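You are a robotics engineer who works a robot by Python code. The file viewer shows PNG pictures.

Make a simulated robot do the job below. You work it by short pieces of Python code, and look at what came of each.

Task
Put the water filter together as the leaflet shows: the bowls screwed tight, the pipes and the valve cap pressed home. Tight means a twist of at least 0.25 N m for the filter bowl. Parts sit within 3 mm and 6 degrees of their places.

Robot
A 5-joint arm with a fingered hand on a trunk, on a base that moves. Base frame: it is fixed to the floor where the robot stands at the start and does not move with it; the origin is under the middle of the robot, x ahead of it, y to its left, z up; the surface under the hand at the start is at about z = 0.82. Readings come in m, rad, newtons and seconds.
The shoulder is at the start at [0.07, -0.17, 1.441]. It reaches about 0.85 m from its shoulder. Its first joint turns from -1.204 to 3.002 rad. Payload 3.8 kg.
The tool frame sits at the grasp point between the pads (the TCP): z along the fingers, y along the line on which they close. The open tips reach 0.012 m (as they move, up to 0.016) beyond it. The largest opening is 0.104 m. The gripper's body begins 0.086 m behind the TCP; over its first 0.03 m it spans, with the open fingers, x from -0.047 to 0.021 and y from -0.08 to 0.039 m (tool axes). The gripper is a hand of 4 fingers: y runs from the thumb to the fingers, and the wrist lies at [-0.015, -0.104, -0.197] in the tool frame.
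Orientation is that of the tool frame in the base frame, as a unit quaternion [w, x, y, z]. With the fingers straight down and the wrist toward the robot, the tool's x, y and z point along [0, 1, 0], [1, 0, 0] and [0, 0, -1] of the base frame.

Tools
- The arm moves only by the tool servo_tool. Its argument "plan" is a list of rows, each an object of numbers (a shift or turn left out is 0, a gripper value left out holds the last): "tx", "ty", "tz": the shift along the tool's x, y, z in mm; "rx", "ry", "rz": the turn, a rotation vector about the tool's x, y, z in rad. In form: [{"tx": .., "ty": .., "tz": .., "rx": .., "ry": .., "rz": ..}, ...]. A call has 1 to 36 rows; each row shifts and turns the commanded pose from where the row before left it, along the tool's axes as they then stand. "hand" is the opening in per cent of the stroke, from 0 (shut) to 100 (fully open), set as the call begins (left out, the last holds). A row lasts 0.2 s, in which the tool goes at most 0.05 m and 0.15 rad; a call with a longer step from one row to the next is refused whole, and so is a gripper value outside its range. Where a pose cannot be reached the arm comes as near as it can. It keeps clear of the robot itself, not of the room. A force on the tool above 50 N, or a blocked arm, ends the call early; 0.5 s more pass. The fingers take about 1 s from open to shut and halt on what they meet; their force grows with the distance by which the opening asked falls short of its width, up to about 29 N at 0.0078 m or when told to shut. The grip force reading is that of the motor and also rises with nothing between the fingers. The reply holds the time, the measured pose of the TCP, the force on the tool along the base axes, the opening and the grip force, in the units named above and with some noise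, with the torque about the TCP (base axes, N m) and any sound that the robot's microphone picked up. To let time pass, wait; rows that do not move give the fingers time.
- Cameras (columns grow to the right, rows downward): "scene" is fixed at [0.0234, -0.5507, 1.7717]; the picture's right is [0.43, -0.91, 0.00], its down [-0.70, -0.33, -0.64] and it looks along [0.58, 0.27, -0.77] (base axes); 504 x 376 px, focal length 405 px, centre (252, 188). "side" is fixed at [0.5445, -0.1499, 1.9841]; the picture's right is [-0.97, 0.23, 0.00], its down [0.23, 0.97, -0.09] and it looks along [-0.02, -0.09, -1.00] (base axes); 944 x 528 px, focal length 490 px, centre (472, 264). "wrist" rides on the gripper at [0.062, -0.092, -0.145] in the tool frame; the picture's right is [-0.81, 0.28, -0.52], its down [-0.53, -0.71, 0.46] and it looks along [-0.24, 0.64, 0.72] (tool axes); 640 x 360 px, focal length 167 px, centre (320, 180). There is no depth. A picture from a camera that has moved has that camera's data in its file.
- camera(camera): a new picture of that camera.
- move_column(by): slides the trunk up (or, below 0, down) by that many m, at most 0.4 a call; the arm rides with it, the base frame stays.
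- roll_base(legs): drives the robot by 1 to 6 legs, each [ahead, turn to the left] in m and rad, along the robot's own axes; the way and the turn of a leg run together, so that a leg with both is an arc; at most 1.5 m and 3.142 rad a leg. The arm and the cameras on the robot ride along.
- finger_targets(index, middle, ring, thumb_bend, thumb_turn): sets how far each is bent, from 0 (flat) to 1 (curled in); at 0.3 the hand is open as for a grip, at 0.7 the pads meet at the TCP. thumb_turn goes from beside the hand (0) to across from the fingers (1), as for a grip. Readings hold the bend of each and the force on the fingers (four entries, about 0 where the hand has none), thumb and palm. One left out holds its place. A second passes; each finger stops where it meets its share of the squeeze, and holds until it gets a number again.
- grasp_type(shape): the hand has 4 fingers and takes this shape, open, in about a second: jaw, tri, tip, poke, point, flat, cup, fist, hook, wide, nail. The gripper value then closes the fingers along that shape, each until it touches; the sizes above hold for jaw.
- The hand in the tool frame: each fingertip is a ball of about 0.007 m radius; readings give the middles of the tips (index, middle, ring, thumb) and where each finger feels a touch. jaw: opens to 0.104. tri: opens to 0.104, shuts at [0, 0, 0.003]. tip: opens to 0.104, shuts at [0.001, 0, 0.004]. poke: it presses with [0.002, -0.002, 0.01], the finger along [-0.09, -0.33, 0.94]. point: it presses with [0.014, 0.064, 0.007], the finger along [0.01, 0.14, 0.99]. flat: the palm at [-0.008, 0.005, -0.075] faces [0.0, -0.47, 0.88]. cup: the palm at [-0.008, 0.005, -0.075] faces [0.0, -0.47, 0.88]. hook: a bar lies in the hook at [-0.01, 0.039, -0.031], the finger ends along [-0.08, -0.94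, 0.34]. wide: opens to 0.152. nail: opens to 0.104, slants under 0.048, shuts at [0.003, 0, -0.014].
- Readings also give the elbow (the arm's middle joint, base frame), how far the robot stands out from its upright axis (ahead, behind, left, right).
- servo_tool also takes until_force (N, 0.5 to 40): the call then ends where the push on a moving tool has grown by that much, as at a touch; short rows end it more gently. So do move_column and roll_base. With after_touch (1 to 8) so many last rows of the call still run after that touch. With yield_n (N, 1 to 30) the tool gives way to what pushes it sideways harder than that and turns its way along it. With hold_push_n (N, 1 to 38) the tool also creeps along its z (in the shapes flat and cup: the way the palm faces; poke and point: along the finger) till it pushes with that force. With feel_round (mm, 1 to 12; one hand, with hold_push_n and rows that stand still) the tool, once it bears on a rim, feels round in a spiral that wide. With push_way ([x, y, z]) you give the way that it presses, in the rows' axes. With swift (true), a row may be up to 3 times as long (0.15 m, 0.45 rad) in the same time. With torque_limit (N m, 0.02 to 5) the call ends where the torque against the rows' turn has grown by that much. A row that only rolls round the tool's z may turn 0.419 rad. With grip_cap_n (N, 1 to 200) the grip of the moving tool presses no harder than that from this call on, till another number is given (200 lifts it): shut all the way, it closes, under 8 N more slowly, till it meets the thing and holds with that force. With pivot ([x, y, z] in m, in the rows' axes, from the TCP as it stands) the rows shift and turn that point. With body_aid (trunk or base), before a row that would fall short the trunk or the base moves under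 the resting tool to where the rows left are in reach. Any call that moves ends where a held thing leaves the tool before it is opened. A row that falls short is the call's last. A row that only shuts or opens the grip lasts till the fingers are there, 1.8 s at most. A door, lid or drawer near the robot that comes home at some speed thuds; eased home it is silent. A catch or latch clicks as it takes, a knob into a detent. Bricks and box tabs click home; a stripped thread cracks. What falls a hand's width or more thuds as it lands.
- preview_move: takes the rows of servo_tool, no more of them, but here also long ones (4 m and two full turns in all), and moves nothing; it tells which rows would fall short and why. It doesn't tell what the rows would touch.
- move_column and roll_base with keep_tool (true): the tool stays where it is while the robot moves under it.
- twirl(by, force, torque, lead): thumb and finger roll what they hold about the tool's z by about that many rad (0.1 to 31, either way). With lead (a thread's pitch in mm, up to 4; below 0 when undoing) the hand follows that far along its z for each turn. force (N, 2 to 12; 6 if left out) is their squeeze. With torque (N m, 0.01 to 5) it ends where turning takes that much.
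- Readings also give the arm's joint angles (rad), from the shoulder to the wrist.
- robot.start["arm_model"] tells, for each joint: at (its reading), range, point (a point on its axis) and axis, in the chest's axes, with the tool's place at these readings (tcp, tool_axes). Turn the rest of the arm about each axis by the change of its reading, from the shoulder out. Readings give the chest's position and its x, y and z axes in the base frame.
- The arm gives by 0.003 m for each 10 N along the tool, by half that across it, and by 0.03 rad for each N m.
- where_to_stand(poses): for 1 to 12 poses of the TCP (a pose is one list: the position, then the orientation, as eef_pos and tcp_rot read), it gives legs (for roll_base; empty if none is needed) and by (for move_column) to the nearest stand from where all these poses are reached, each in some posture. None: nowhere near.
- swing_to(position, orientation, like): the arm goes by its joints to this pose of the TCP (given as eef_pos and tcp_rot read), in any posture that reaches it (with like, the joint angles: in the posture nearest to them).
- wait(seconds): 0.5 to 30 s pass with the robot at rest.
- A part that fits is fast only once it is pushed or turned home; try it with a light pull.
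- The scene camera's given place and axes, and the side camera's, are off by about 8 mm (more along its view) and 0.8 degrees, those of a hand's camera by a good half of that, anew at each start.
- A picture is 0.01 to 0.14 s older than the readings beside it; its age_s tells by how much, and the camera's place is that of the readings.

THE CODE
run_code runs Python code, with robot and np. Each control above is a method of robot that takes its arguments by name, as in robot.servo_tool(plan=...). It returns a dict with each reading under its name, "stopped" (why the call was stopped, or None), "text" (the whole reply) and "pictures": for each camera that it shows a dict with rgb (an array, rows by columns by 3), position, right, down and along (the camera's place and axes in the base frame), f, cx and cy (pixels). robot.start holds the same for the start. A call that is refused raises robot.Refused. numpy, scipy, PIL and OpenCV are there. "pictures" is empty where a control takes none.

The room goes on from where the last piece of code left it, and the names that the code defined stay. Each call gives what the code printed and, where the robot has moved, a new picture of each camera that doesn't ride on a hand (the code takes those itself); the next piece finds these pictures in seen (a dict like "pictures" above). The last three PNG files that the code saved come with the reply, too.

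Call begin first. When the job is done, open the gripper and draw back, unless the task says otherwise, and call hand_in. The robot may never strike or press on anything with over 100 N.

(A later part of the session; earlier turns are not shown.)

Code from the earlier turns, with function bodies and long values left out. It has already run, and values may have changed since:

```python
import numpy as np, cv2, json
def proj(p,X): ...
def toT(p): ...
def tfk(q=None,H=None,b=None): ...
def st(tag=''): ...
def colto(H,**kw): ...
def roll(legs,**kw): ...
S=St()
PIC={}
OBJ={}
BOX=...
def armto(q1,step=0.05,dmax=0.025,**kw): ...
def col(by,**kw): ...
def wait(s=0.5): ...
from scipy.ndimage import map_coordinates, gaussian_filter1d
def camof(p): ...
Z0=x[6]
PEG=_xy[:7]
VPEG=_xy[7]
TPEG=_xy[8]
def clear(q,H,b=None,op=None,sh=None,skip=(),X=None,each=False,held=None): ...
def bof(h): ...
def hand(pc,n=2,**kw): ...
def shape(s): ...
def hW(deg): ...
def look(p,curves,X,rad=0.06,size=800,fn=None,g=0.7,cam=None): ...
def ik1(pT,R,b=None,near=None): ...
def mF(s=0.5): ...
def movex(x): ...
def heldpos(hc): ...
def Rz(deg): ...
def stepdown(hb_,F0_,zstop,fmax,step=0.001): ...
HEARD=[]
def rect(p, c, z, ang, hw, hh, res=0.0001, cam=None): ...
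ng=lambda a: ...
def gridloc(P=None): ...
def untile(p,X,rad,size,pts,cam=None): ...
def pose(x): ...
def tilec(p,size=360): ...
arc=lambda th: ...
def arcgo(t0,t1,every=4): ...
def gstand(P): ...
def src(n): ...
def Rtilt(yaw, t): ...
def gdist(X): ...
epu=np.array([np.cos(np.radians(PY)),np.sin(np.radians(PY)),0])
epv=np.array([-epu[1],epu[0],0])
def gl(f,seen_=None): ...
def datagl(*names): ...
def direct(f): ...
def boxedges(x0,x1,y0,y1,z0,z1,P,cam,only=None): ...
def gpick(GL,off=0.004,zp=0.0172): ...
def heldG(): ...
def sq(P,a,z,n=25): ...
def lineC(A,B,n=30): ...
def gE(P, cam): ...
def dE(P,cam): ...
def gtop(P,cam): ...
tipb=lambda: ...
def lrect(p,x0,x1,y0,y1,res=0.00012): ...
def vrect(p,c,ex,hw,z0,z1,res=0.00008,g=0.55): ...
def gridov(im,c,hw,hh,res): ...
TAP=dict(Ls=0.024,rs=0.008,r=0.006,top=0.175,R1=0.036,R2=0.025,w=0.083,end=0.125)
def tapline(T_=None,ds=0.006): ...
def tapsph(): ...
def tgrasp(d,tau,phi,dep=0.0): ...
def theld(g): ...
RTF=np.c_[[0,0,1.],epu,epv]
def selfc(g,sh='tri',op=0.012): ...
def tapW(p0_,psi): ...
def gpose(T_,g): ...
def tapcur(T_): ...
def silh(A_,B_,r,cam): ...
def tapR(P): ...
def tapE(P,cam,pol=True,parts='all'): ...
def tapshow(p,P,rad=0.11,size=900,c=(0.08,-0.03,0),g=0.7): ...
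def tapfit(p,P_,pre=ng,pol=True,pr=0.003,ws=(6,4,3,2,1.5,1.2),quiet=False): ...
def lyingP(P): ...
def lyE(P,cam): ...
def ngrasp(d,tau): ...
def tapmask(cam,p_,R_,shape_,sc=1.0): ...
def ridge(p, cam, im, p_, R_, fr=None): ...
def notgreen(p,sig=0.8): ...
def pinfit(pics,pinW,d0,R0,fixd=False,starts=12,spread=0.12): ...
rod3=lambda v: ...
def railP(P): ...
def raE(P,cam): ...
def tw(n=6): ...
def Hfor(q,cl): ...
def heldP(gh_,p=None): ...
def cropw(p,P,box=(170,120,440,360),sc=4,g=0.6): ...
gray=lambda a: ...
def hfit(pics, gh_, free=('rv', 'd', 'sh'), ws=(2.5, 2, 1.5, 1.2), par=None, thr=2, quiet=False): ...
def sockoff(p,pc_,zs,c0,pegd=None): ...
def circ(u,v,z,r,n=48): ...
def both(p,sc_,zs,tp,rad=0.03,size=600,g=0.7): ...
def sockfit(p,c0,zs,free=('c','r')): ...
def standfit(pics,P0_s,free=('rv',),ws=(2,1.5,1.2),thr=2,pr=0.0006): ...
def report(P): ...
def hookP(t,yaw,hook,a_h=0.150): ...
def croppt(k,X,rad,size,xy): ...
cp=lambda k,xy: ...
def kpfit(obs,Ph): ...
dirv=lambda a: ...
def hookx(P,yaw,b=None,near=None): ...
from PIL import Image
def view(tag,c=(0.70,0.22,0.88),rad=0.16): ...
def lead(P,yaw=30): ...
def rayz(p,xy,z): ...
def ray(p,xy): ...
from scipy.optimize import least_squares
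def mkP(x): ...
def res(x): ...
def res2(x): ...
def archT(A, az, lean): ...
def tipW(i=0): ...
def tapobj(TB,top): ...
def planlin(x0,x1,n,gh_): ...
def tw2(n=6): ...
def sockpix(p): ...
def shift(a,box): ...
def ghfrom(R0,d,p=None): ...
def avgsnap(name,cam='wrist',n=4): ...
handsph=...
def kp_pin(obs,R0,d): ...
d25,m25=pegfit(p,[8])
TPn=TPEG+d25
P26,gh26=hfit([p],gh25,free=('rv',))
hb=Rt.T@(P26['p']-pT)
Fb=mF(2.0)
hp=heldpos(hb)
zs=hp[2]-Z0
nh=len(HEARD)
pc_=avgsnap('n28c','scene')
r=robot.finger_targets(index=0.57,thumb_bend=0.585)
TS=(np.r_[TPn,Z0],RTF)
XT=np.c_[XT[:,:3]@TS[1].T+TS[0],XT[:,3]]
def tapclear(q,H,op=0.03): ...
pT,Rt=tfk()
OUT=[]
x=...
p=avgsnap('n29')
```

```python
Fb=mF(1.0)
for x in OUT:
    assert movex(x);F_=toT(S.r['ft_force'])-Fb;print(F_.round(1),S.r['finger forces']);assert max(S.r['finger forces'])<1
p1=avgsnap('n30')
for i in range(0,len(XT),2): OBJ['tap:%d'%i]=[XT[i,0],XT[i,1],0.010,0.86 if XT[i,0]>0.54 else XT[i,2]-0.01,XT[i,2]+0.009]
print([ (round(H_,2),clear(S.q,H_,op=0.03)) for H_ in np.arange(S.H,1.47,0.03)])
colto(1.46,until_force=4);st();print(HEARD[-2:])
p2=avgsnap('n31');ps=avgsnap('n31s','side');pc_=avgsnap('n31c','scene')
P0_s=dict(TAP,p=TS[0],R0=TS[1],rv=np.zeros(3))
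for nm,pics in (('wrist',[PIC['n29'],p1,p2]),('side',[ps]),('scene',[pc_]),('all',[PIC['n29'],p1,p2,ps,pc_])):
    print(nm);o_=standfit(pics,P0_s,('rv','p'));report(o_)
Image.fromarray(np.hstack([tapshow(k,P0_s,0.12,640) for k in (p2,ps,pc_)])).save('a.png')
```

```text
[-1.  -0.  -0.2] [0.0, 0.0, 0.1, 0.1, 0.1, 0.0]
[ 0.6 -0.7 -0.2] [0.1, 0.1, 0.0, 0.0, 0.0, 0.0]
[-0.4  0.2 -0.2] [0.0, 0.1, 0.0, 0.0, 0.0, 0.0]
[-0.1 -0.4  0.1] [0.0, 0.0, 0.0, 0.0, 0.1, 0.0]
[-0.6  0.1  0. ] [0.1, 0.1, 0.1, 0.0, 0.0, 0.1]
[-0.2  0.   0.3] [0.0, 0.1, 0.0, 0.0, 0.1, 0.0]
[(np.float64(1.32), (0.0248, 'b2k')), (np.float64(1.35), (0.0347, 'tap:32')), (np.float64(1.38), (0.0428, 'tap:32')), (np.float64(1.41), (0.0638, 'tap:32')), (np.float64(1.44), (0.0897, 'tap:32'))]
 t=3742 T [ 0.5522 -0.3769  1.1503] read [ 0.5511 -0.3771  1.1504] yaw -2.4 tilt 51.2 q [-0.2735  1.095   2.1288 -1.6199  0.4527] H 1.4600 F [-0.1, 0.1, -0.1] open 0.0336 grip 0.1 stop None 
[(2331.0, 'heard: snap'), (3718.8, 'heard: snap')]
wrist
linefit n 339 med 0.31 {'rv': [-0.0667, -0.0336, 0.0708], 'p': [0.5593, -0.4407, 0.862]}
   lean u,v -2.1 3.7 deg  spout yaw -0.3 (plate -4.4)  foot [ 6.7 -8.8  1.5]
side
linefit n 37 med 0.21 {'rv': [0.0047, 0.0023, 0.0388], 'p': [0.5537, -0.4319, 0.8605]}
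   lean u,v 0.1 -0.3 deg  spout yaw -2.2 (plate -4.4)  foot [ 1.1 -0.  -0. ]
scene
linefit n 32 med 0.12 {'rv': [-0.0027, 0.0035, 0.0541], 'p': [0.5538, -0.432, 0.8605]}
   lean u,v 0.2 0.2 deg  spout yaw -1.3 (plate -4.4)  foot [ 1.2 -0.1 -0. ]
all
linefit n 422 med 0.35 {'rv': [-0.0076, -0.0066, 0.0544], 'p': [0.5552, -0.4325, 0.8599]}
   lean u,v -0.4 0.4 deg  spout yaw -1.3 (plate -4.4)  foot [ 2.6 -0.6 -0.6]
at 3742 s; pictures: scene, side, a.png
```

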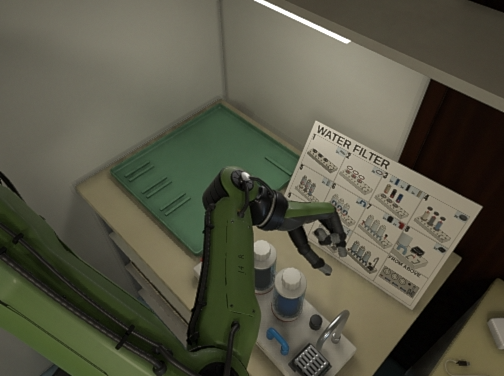

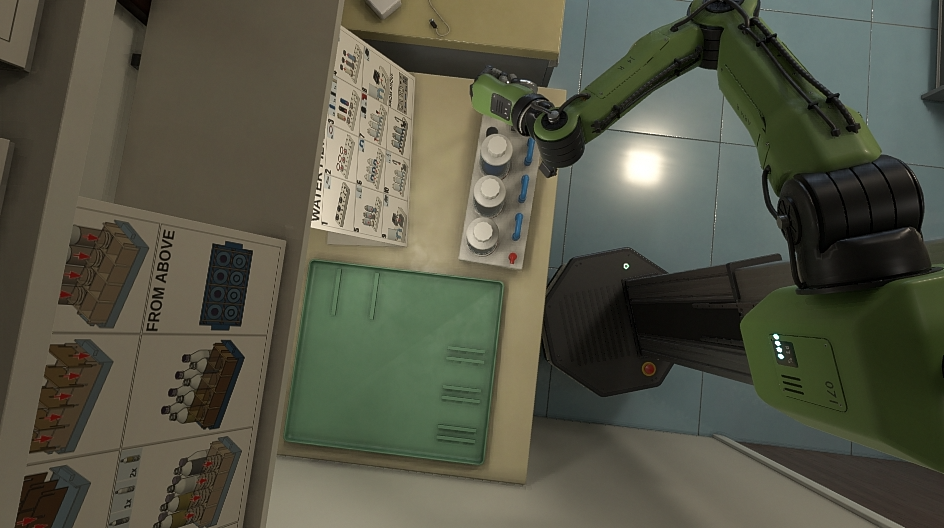

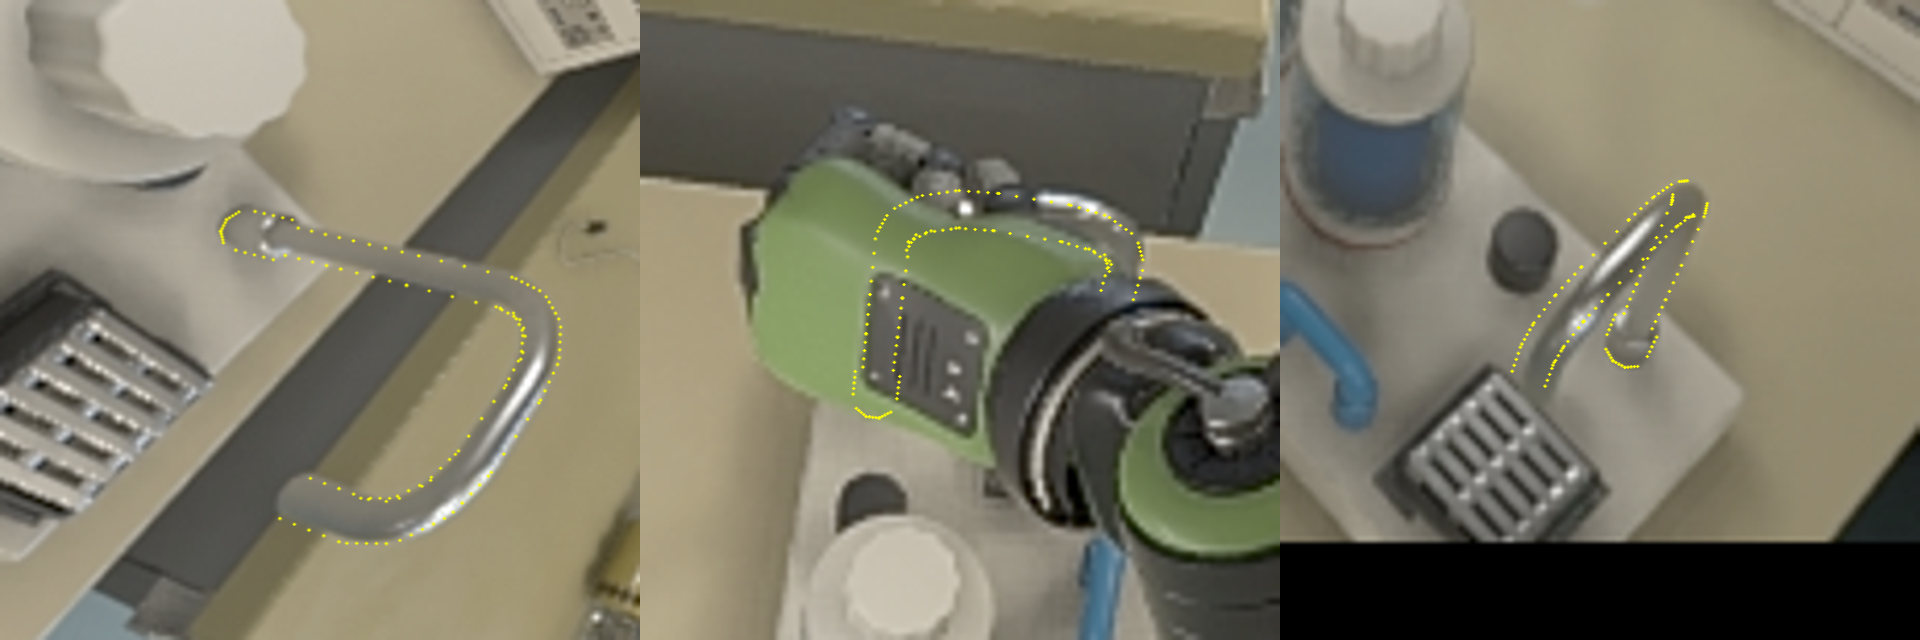

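```python
print(clear(S.q,S.H,op=0.104,sh='jaw'))
shape('tip');hand(40,4,grip_cap_n=30)
print([(h,)+clear(S.q,S.H,bof(hW(h))) for h in range(16,71,6)])
roll([[0,float(hW(68)-S.b[2])]]);st()
ps=avgsnap('f1s','side',8);pc_=avgsnap('f1c','scene',8)
for nm,pics in (('side',[ps]),('scene',[pc_]),('both',[ps,pc_])):
    print(nm);o_=standfit(pics,P0_s,('rv','p'));report(o_)
Image.fromarray(np.hstack([look(ps,[],np.array([0.52,-0.25,0.9]),0.3,950),look(pc_,[],np.array([0.52,-0.25,0.92]),0.3,950)]).astype(np.uint8)).save('a.png')
Image.fromarray(np.hstack([tapshow(k,P0_s,0.12,900) for k in (ps,pc_)])).save('b.png')
```

```text
(0.1066, 'tap:38')
[(16, 0.1057, 'tap:34'), (22, 0.1297, 'b2k'), (28, 0.1376, 'b2k'), (34, 0.1421, 'b1k'), (40, 0.1437, 'shelf'), (46, 0.1407, 'shelf'), (52, 0.1404, 'shelf'), (58, 0.1425, 'shelf'), (64, 0.1478, 'shelf'), (70, 0.1423, 'wallL')]
 t=3748 T [0.6797 0.1794 1.15  ] read [0.6802 0.1787 1.1503] yaw 50.1 tilt 51.3 q [-0.275   1.0967  2.1292 -1.6201  0.4545] H 1.4595 F [0.3, -0.3, 0.1] open 0.0406 grip 0.0 stop None 
side
linefit n 47 med 0.14 {'rv': [0.0033, 0.0007, 0.0475], 'p': [0.554, -0.4319, 0.8605]}
   lean u,v 0.0 -0.2 deg  spout yaw -1.7 (plate -4.4)  foot [ 1.4 -0.1  0. ]
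scene
linefit n 36 med 0.15 {'rv': [-0.0023, 0.0034, 0.0521], 'p': [0.5538, -0.4321, 0.8605]}
   lean u,v 0.2 0.1 deg  spout yaw -1.4 (plate -4.4)  foot [ 1.2 -0.2 -0. ]
both
linefit n 83 med 0.16 {'rv': [0.0002, 0.0017, 0.0498], 'p': [0.554, -0.4319, 0.8614]}
   lean u,v 0.1 -0.0 deg  spout yaw -1.6 (plate -4.4)  foot [ 1.3 -0.   1. ]
at 3748 s; pictures: scene, side, a.png, b.png
```

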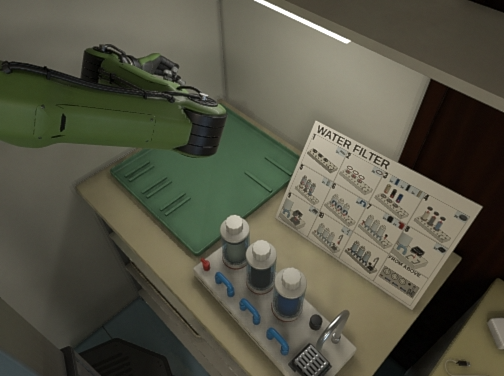

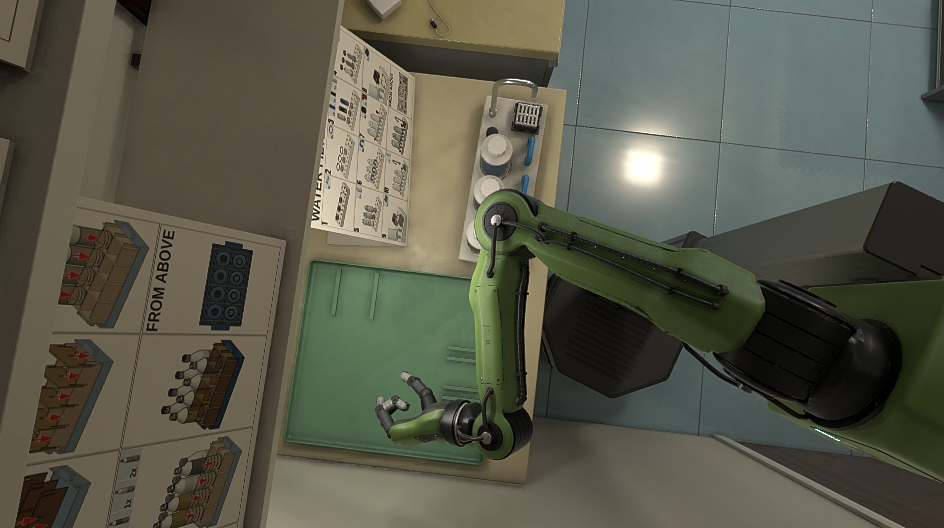

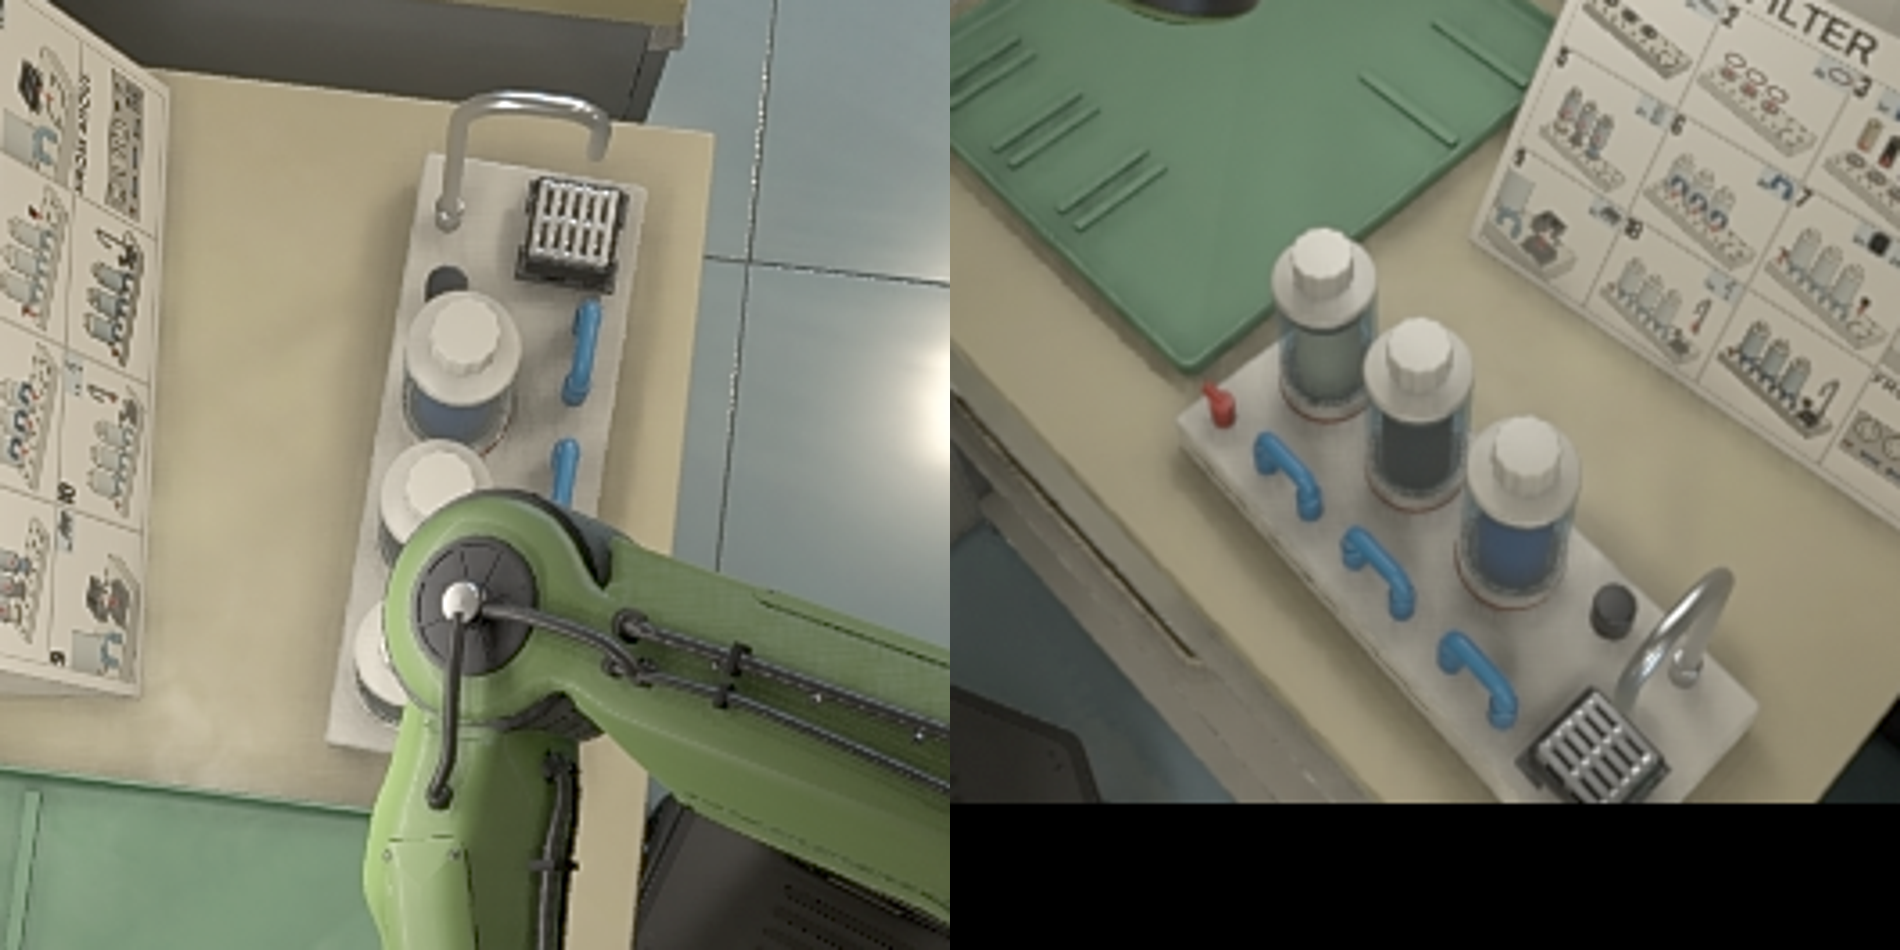

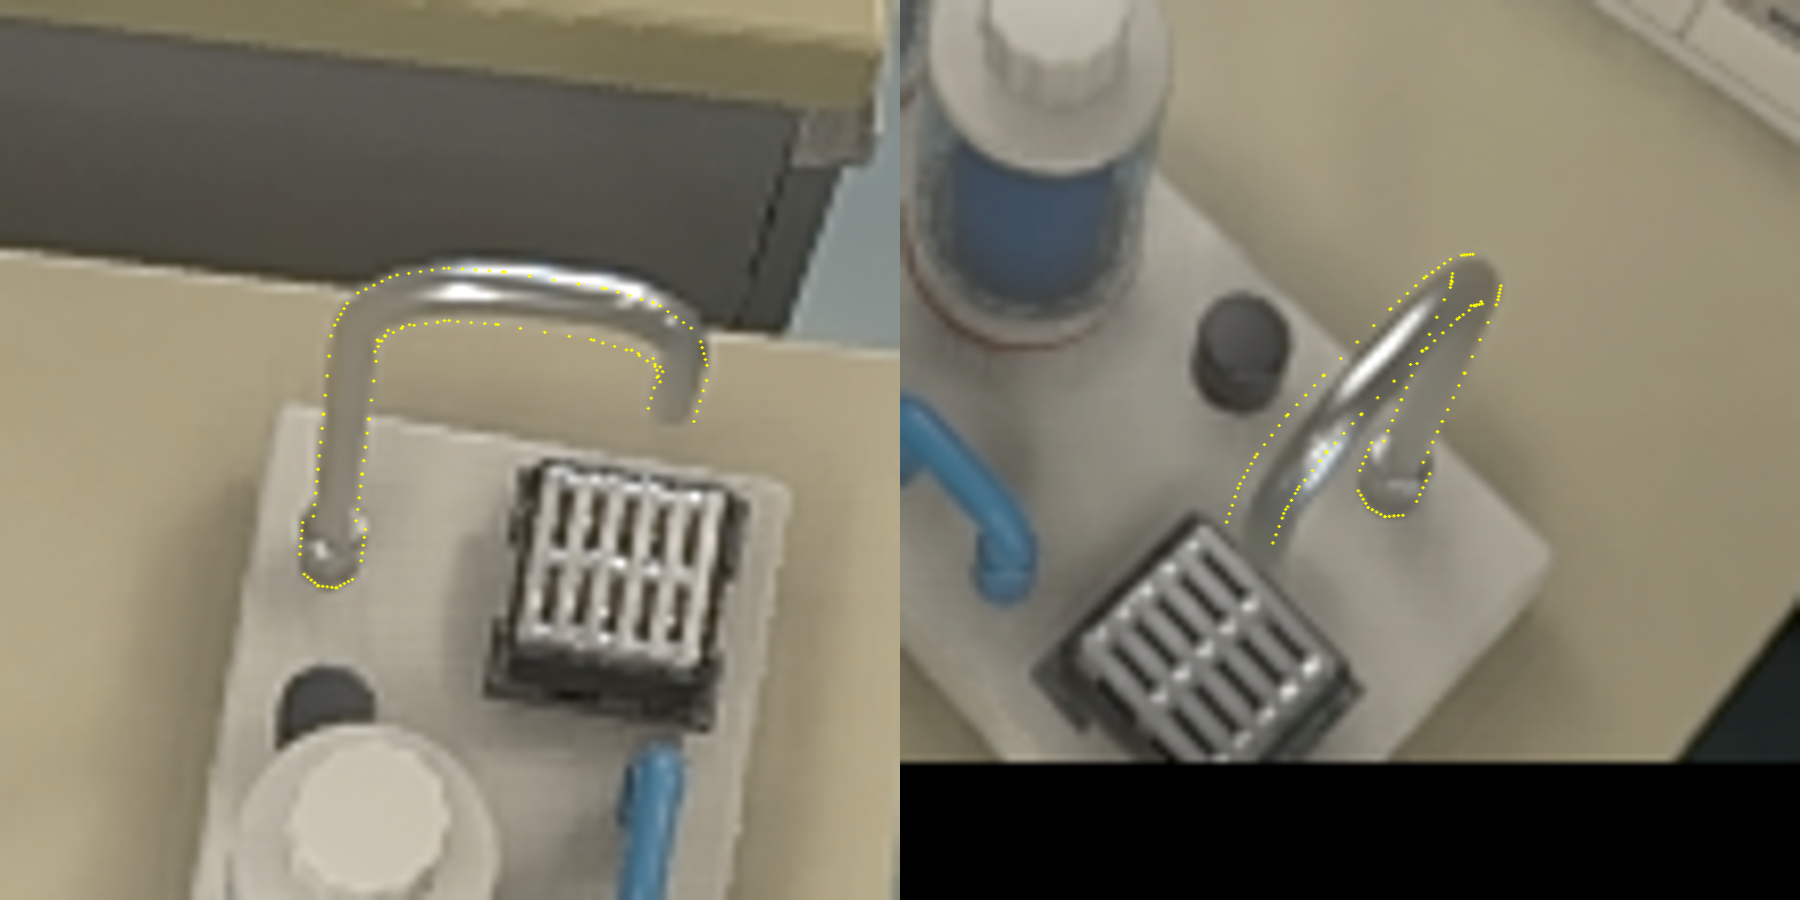

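```python
for k in ('n26c','n27c','n28c','n31c','f1c','n26s','n28s','f1s'):
    q_=PIC[k];zz={'n26':0.0175,'n27':0.0025}.get(k[:3],0.0)
    o_=standfit([q_],dict(P0_s,p=P0_s['p']+[0,0,zz],R0=Rz(2)@P0_s['R0']),('rv','p'));print(k,end='');report(o_)
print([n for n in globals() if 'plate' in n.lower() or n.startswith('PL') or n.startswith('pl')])
print(BOX.get('plate'),PEG,VPEG,TPEG,epu,epv)
```

```text
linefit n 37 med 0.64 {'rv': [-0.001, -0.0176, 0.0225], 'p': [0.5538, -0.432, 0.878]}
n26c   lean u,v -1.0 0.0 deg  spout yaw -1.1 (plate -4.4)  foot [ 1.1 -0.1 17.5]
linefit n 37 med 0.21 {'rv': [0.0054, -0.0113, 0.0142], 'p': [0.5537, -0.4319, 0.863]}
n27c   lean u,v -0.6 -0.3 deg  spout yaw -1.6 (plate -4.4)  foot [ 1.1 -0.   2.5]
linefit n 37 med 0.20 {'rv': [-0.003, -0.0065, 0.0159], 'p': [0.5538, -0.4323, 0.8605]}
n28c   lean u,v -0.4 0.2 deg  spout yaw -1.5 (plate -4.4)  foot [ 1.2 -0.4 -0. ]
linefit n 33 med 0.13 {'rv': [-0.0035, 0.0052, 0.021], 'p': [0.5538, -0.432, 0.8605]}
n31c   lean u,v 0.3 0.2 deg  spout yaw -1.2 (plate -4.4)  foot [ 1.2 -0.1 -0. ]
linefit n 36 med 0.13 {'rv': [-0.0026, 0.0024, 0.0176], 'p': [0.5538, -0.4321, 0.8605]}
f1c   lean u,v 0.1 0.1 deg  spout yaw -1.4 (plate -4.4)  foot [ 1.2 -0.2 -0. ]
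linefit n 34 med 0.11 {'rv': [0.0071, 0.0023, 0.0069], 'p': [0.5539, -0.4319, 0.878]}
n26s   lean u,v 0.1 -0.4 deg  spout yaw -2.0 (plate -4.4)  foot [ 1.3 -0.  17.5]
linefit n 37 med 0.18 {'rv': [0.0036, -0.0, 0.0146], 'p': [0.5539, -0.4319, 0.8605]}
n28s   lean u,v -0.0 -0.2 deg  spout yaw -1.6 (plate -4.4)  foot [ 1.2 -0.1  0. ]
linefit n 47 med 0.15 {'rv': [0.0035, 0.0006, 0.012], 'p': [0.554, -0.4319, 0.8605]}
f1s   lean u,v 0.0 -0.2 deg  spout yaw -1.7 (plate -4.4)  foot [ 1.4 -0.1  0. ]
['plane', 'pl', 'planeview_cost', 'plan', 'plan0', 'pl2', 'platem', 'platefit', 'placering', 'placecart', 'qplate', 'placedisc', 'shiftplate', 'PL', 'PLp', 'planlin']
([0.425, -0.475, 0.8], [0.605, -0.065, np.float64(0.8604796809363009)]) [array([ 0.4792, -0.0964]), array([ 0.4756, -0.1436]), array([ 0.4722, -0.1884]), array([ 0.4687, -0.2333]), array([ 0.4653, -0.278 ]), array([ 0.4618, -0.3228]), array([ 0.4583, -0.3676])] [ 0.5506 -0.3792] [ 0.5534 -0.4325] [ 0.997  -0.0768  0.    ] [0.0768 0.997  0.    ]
at 3748 s; pictures: none, as the robot has not moved
```

```python
ps=PIC['f1s'];pc_=PIC['f1c']
im=rect(ps,np.array([0.515,-0.27]),Z0,0,0.25,0.12,res=0.0004) if False else None
def edgeangle(p,A_,B_,z,sg,w=0.006):
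    # heading of a straight edge at height z, from the picture
    A_=np.array(A_,float);B_=np.array(B_,float);e=(B_-A_)/np.linalg.norm(B_-A_);n=np.array([-e[1],e[0]]);a=p['rgb'].astype(float);ch=a[...,2]-a[...,0]*0.5
    s=np.arange(-w,w,0.0001);T_=np.linspace(0,1,40);O=[]
    for t in T_:
        P=A_+(B_-A_)*t;uv=proj(camof(p),np.c_[P+s[:,None]*n,np.full(len(s),z)]);g=map_coordinates(ch,[uv[:,1],uv[:,0]],order=3);d=gaussian_filter1d(g,10,order=1)*sg;O.append(s[d.argmax()])
    O=np.array(O);L=T_*np.linalg.norm(B_-A_);r=least_squares(lambda x:(x[0]+x[1]*L-O)*1e3,[np.median(O),0],loss='cauchy',f_scale=0.3)
    return np.degrees(np.arctan2(e[1],e[0])+r.x[1]),r.x[0],np.median(np.abs(r.fun))
c1=rayz(ps,croppt(ps,np.array([0.52,-0.25,0.9]),0.3,950,(428,156)),Z0);c2=rayz(ps,croppt(ps,np.array([0.52,-0.25,0.9]),0.3,950,(328,742)),Z0);c3=rayz(ps,croppt(ps,np.array([0.52,-0.25,0.9]),0.3,950,(647,187)),Z0);print(c1,c2,c3)
print('back edge',edgeangle(ps,c1[:2]+(c2-c1)[:2]*0.03,c1[:2]+(c2-c1)[:2]*0.97,Z0,1))
print('end edge',edgeangle(ps,c3[:2]+(c1-c3)[:2]*0.05,c3[:2]+(c1-c3)[:2]*0.95,Z0,1))
print('scene back edge',edgeangle(pc_,c1[:2]+(c2-c1)[:2]*0.03,c1[:2]+(c2-c1)[:2]*0.35,Z0,1))
```

```text
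[ 0.571  -0.4739  0.8605] [ 0.6012 -0.0799  0.8605] [ 0.425  -0.4658  0.8605]
back edge (np.float64(85.62259241117351), np.float64(-0.002174611322631613), np.float64(0.1920569302934251))
end edge (np.float64(-4.132488433608012), np.float64(-0.00038208928445619114), np.float64(0.2979046645963338))
scene back edge (np.float64(86.01028909256732), np.float64(-0.0010274197192125254), np.float64(0.2047885041240577))
at 3748 s; pictures: none, as the robot has not moved
```

```python
qf=np.array([0.25,0.75,1.6,-1.5,0.3]);bf=bof(hW(72))
for qf in (np.array([0.29,0.91,0.82,-1.77,0.19]),np.array([0.3,0.8,1.3,-1.2,0.3]),np.array([0.35,0.8,1.5,-1.3,0.3]),np.array([0.4,0.7,1.2,-1.2,0.3])):
    print(qf,tfk(qf,1.46)[0].round(3),[clear(S.q+(qf-S.q)*t,1.46,op=0.104,sh='jaw') for t in (0,0.33,0.66,1)])
```

```text
[ 0.29  0.91  0.82 -1.77  0.19] [ 0.757 -0.023  1.063] [(0.1541, 'shelf'), (0.1215, 'shelf'), (0.0986, 'shelf'), (0.0491, 'leaf')]
[ 0.3  0.8  1.3 -1.2  0.3] [0.817 0.253 1.085] [(0.1541, 'shelf'), (0.1375, 'shelf'), (0.1087, 'shelf'), (0.0905, 'wallL')]
[ 0.35  0.8   1.5  -1.3   0.3 ] [0.795 0.305 1.155] [(0.1541, 'shelf'), (0.1264, 'wallL'), (0.0935, 'wallL'), (0.0505, 'wallL')]
[ 0.4  0.7  1.2 -1.2  0.3] [0.795 0.292 1.058] [(0.1541, 'shelf'), (0.1347, 'wallL'), (0.1037, 'wallL'), (0.0532, 'wallL')]
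at 3748 s; pictures: none, as the robot has not moved
```

```python
qf=np.array([0.16,0.87,1.52,-1.32,0.34]);c=[clear(S.q+(qf-S.q)*t,S.H,op=0.104,sh='jaw') for t in (0,0.33,0.66,1)];print(c);assert min(x[0] for x in c)>0.07
assert armto(qf);shape('jaw');hand(100,5,grip_cap_n=200);wait(3);st();print(HEARD[-3:])
ps=avgsnap('f2s','side',8);pc_=avgsnap('f2c','scene',8)
C_=np.array([0.52,-0.27,0.9])
old=PIC['n13s'] if 'n13s' in PIC else None
a=look(PIC['sC'],[],C_,0.27,620);b_=look(ps,[],C_,0.27,620);d=np.clip(np.abs(a.astype(float)-b_.astype(float))*4,0,255)
Image.fromarray(np.hstack([a,b_,d]).astype(np.uint8)).save('a.png')
a=look(PIC['cG'],[],C_,0.27,620);b_=look(pc_,[],C_,0.27,620);d=np.clip(np.abs(a.astype(float)-b_.astype(float))*4,0,255)
Image.fromarray(np.hstack([a,b_,d]).astype(np.uint8)).save('b.png')
o_=standfit([ps,pc_],P0_s,('rv','p'));report(o_)
p=PIC['n30'];Image.fromarray(np.hstack([look(PIC[k],[circ(*(np.array(VPEG)+d25),Z0,0.0105)],np.r_[0.53,-0.41,0.875],0.085,900) for k in ('n29','n31')]).astype(np.uint8)).save('c.png')
```

```text
[(0.1545, 'shelf'), (0.1405, 'shelf'), (0.1254, 'shelf'), (0.1031, 'shelf')]
 t=3757 T [0.7928 0.2307 1.1073] read [0.7922 0.2306 1.108 ] yaw 37.9 tilt 38.4 q [ 0.1582  0.8714  1.5213 -1.3199  0.3416] H 1.4595 F [0.5, -0.1, 0.3] open 0.0983 grip 0.1 stop None ['mean force: [0.01, 0.13, -0.02]']
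[(2237.4, 'heard: pop'), (2331.0, 'heard: snap'), (3718.8, 'heard: snap')]
linefit n 82 med 0.16 {'rv': [0.0001, 0.0018, 0.0511], 'p': [0.554, -0.4319, 0.8614]}
   lean u,v 0.1 -0.0 deg  spout yaw -1.5 (plate -4.4)  foot [ 1.3 -0.   0.9]
at 3761 s; pictures: scene, side, a.png, b.png, c.png
```

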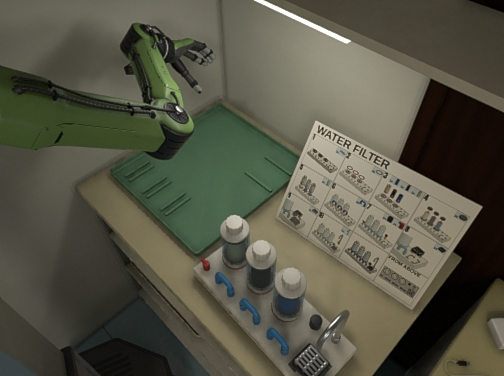

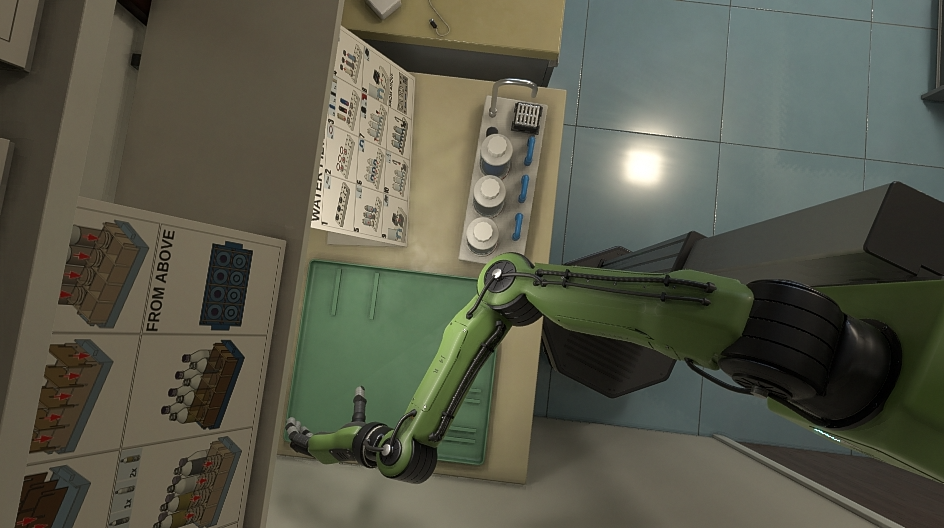

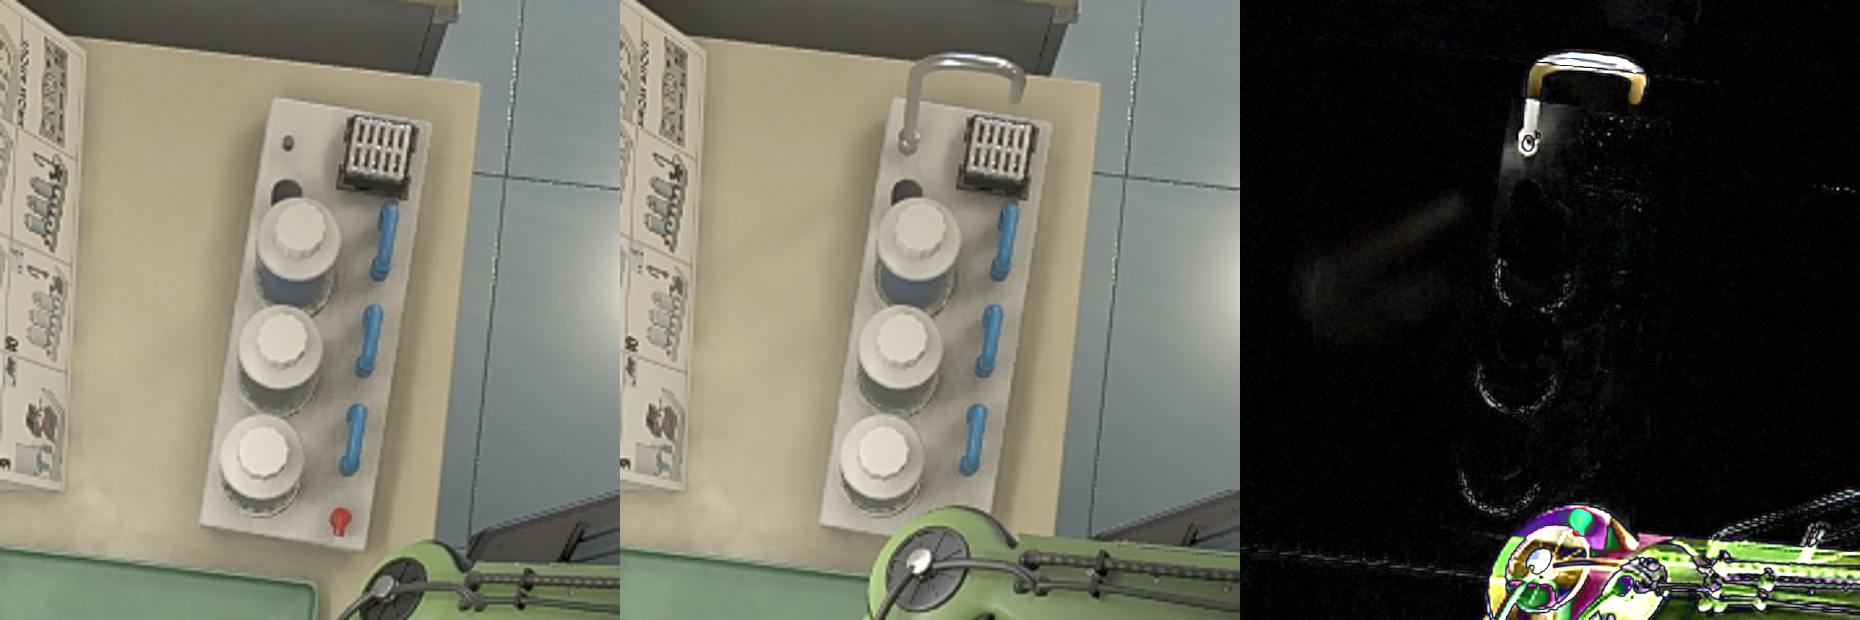

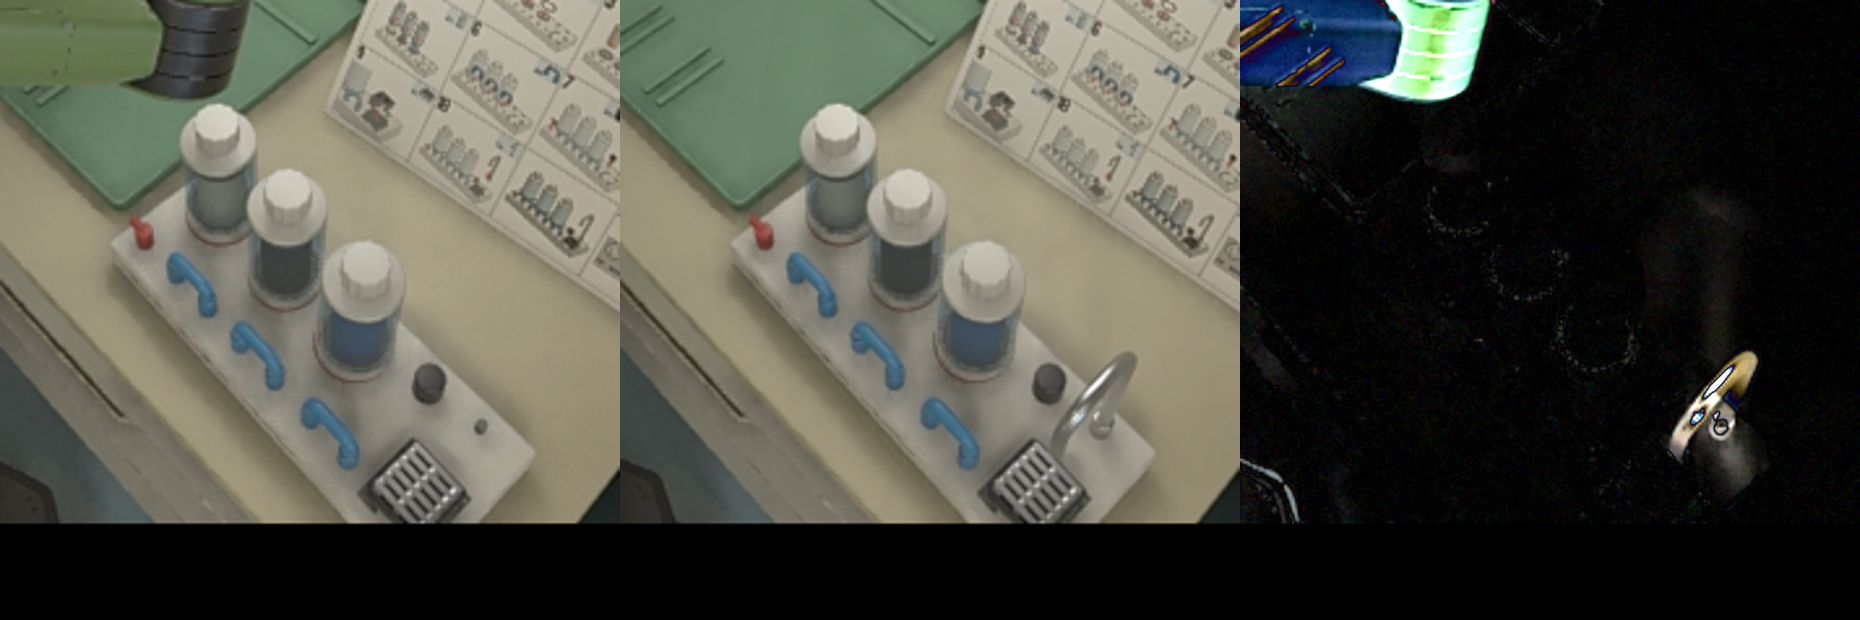

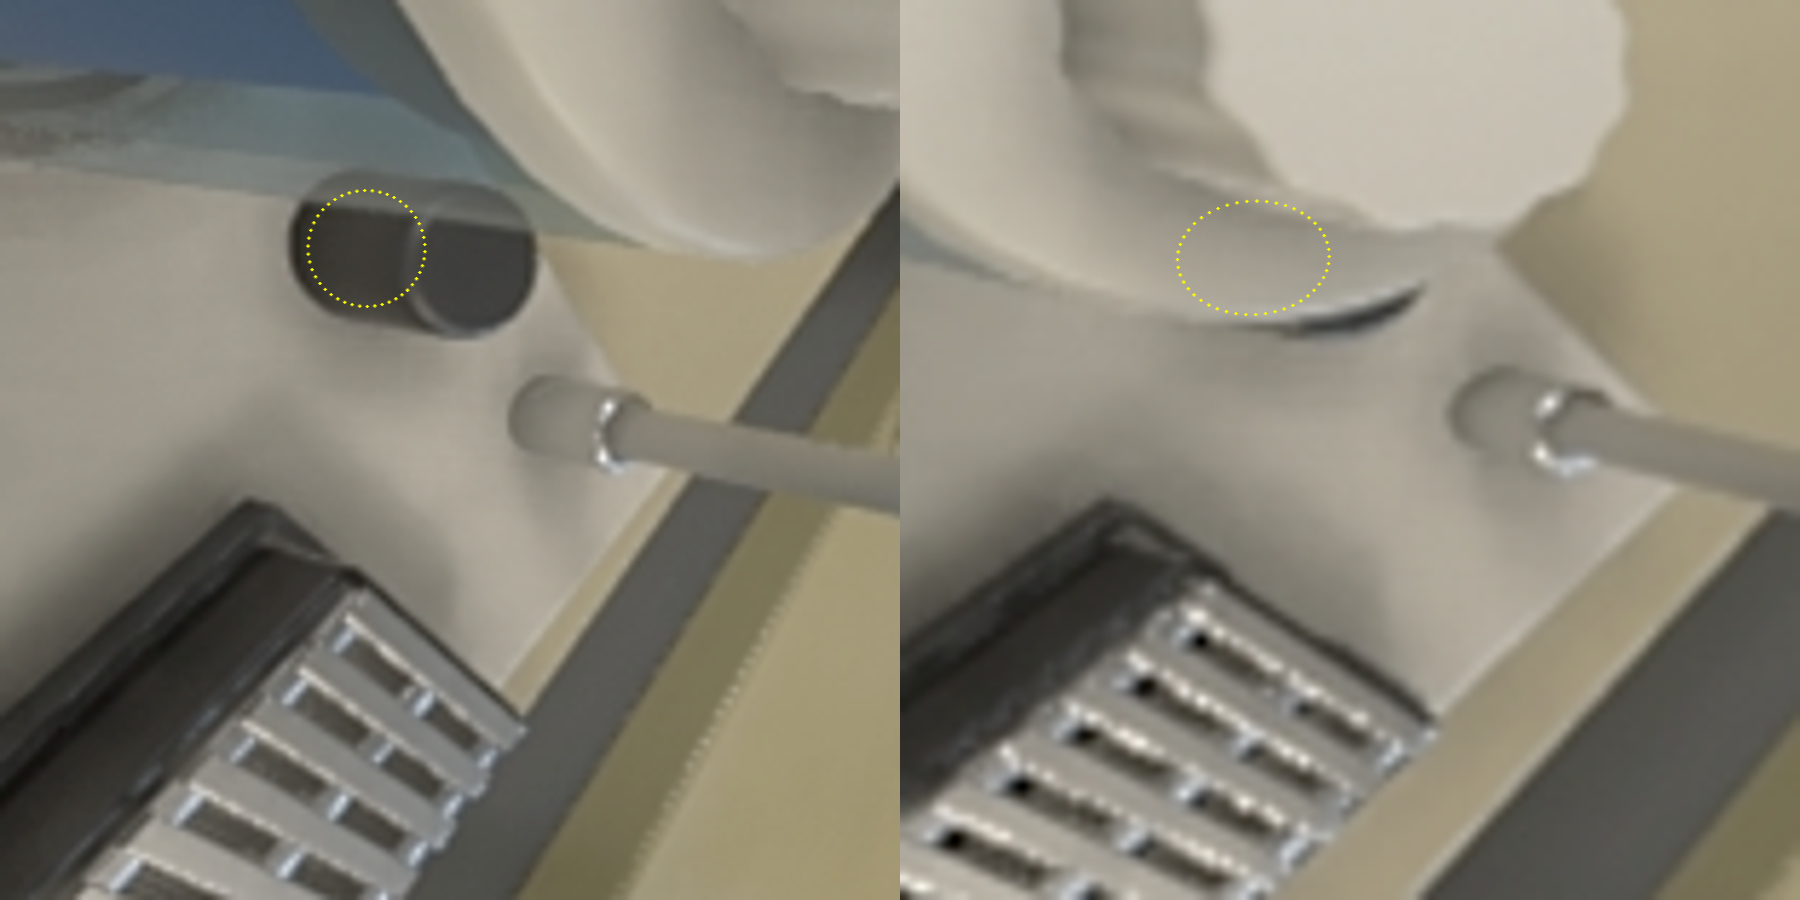

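Request:
hand_in()

```text
Handed in.
```

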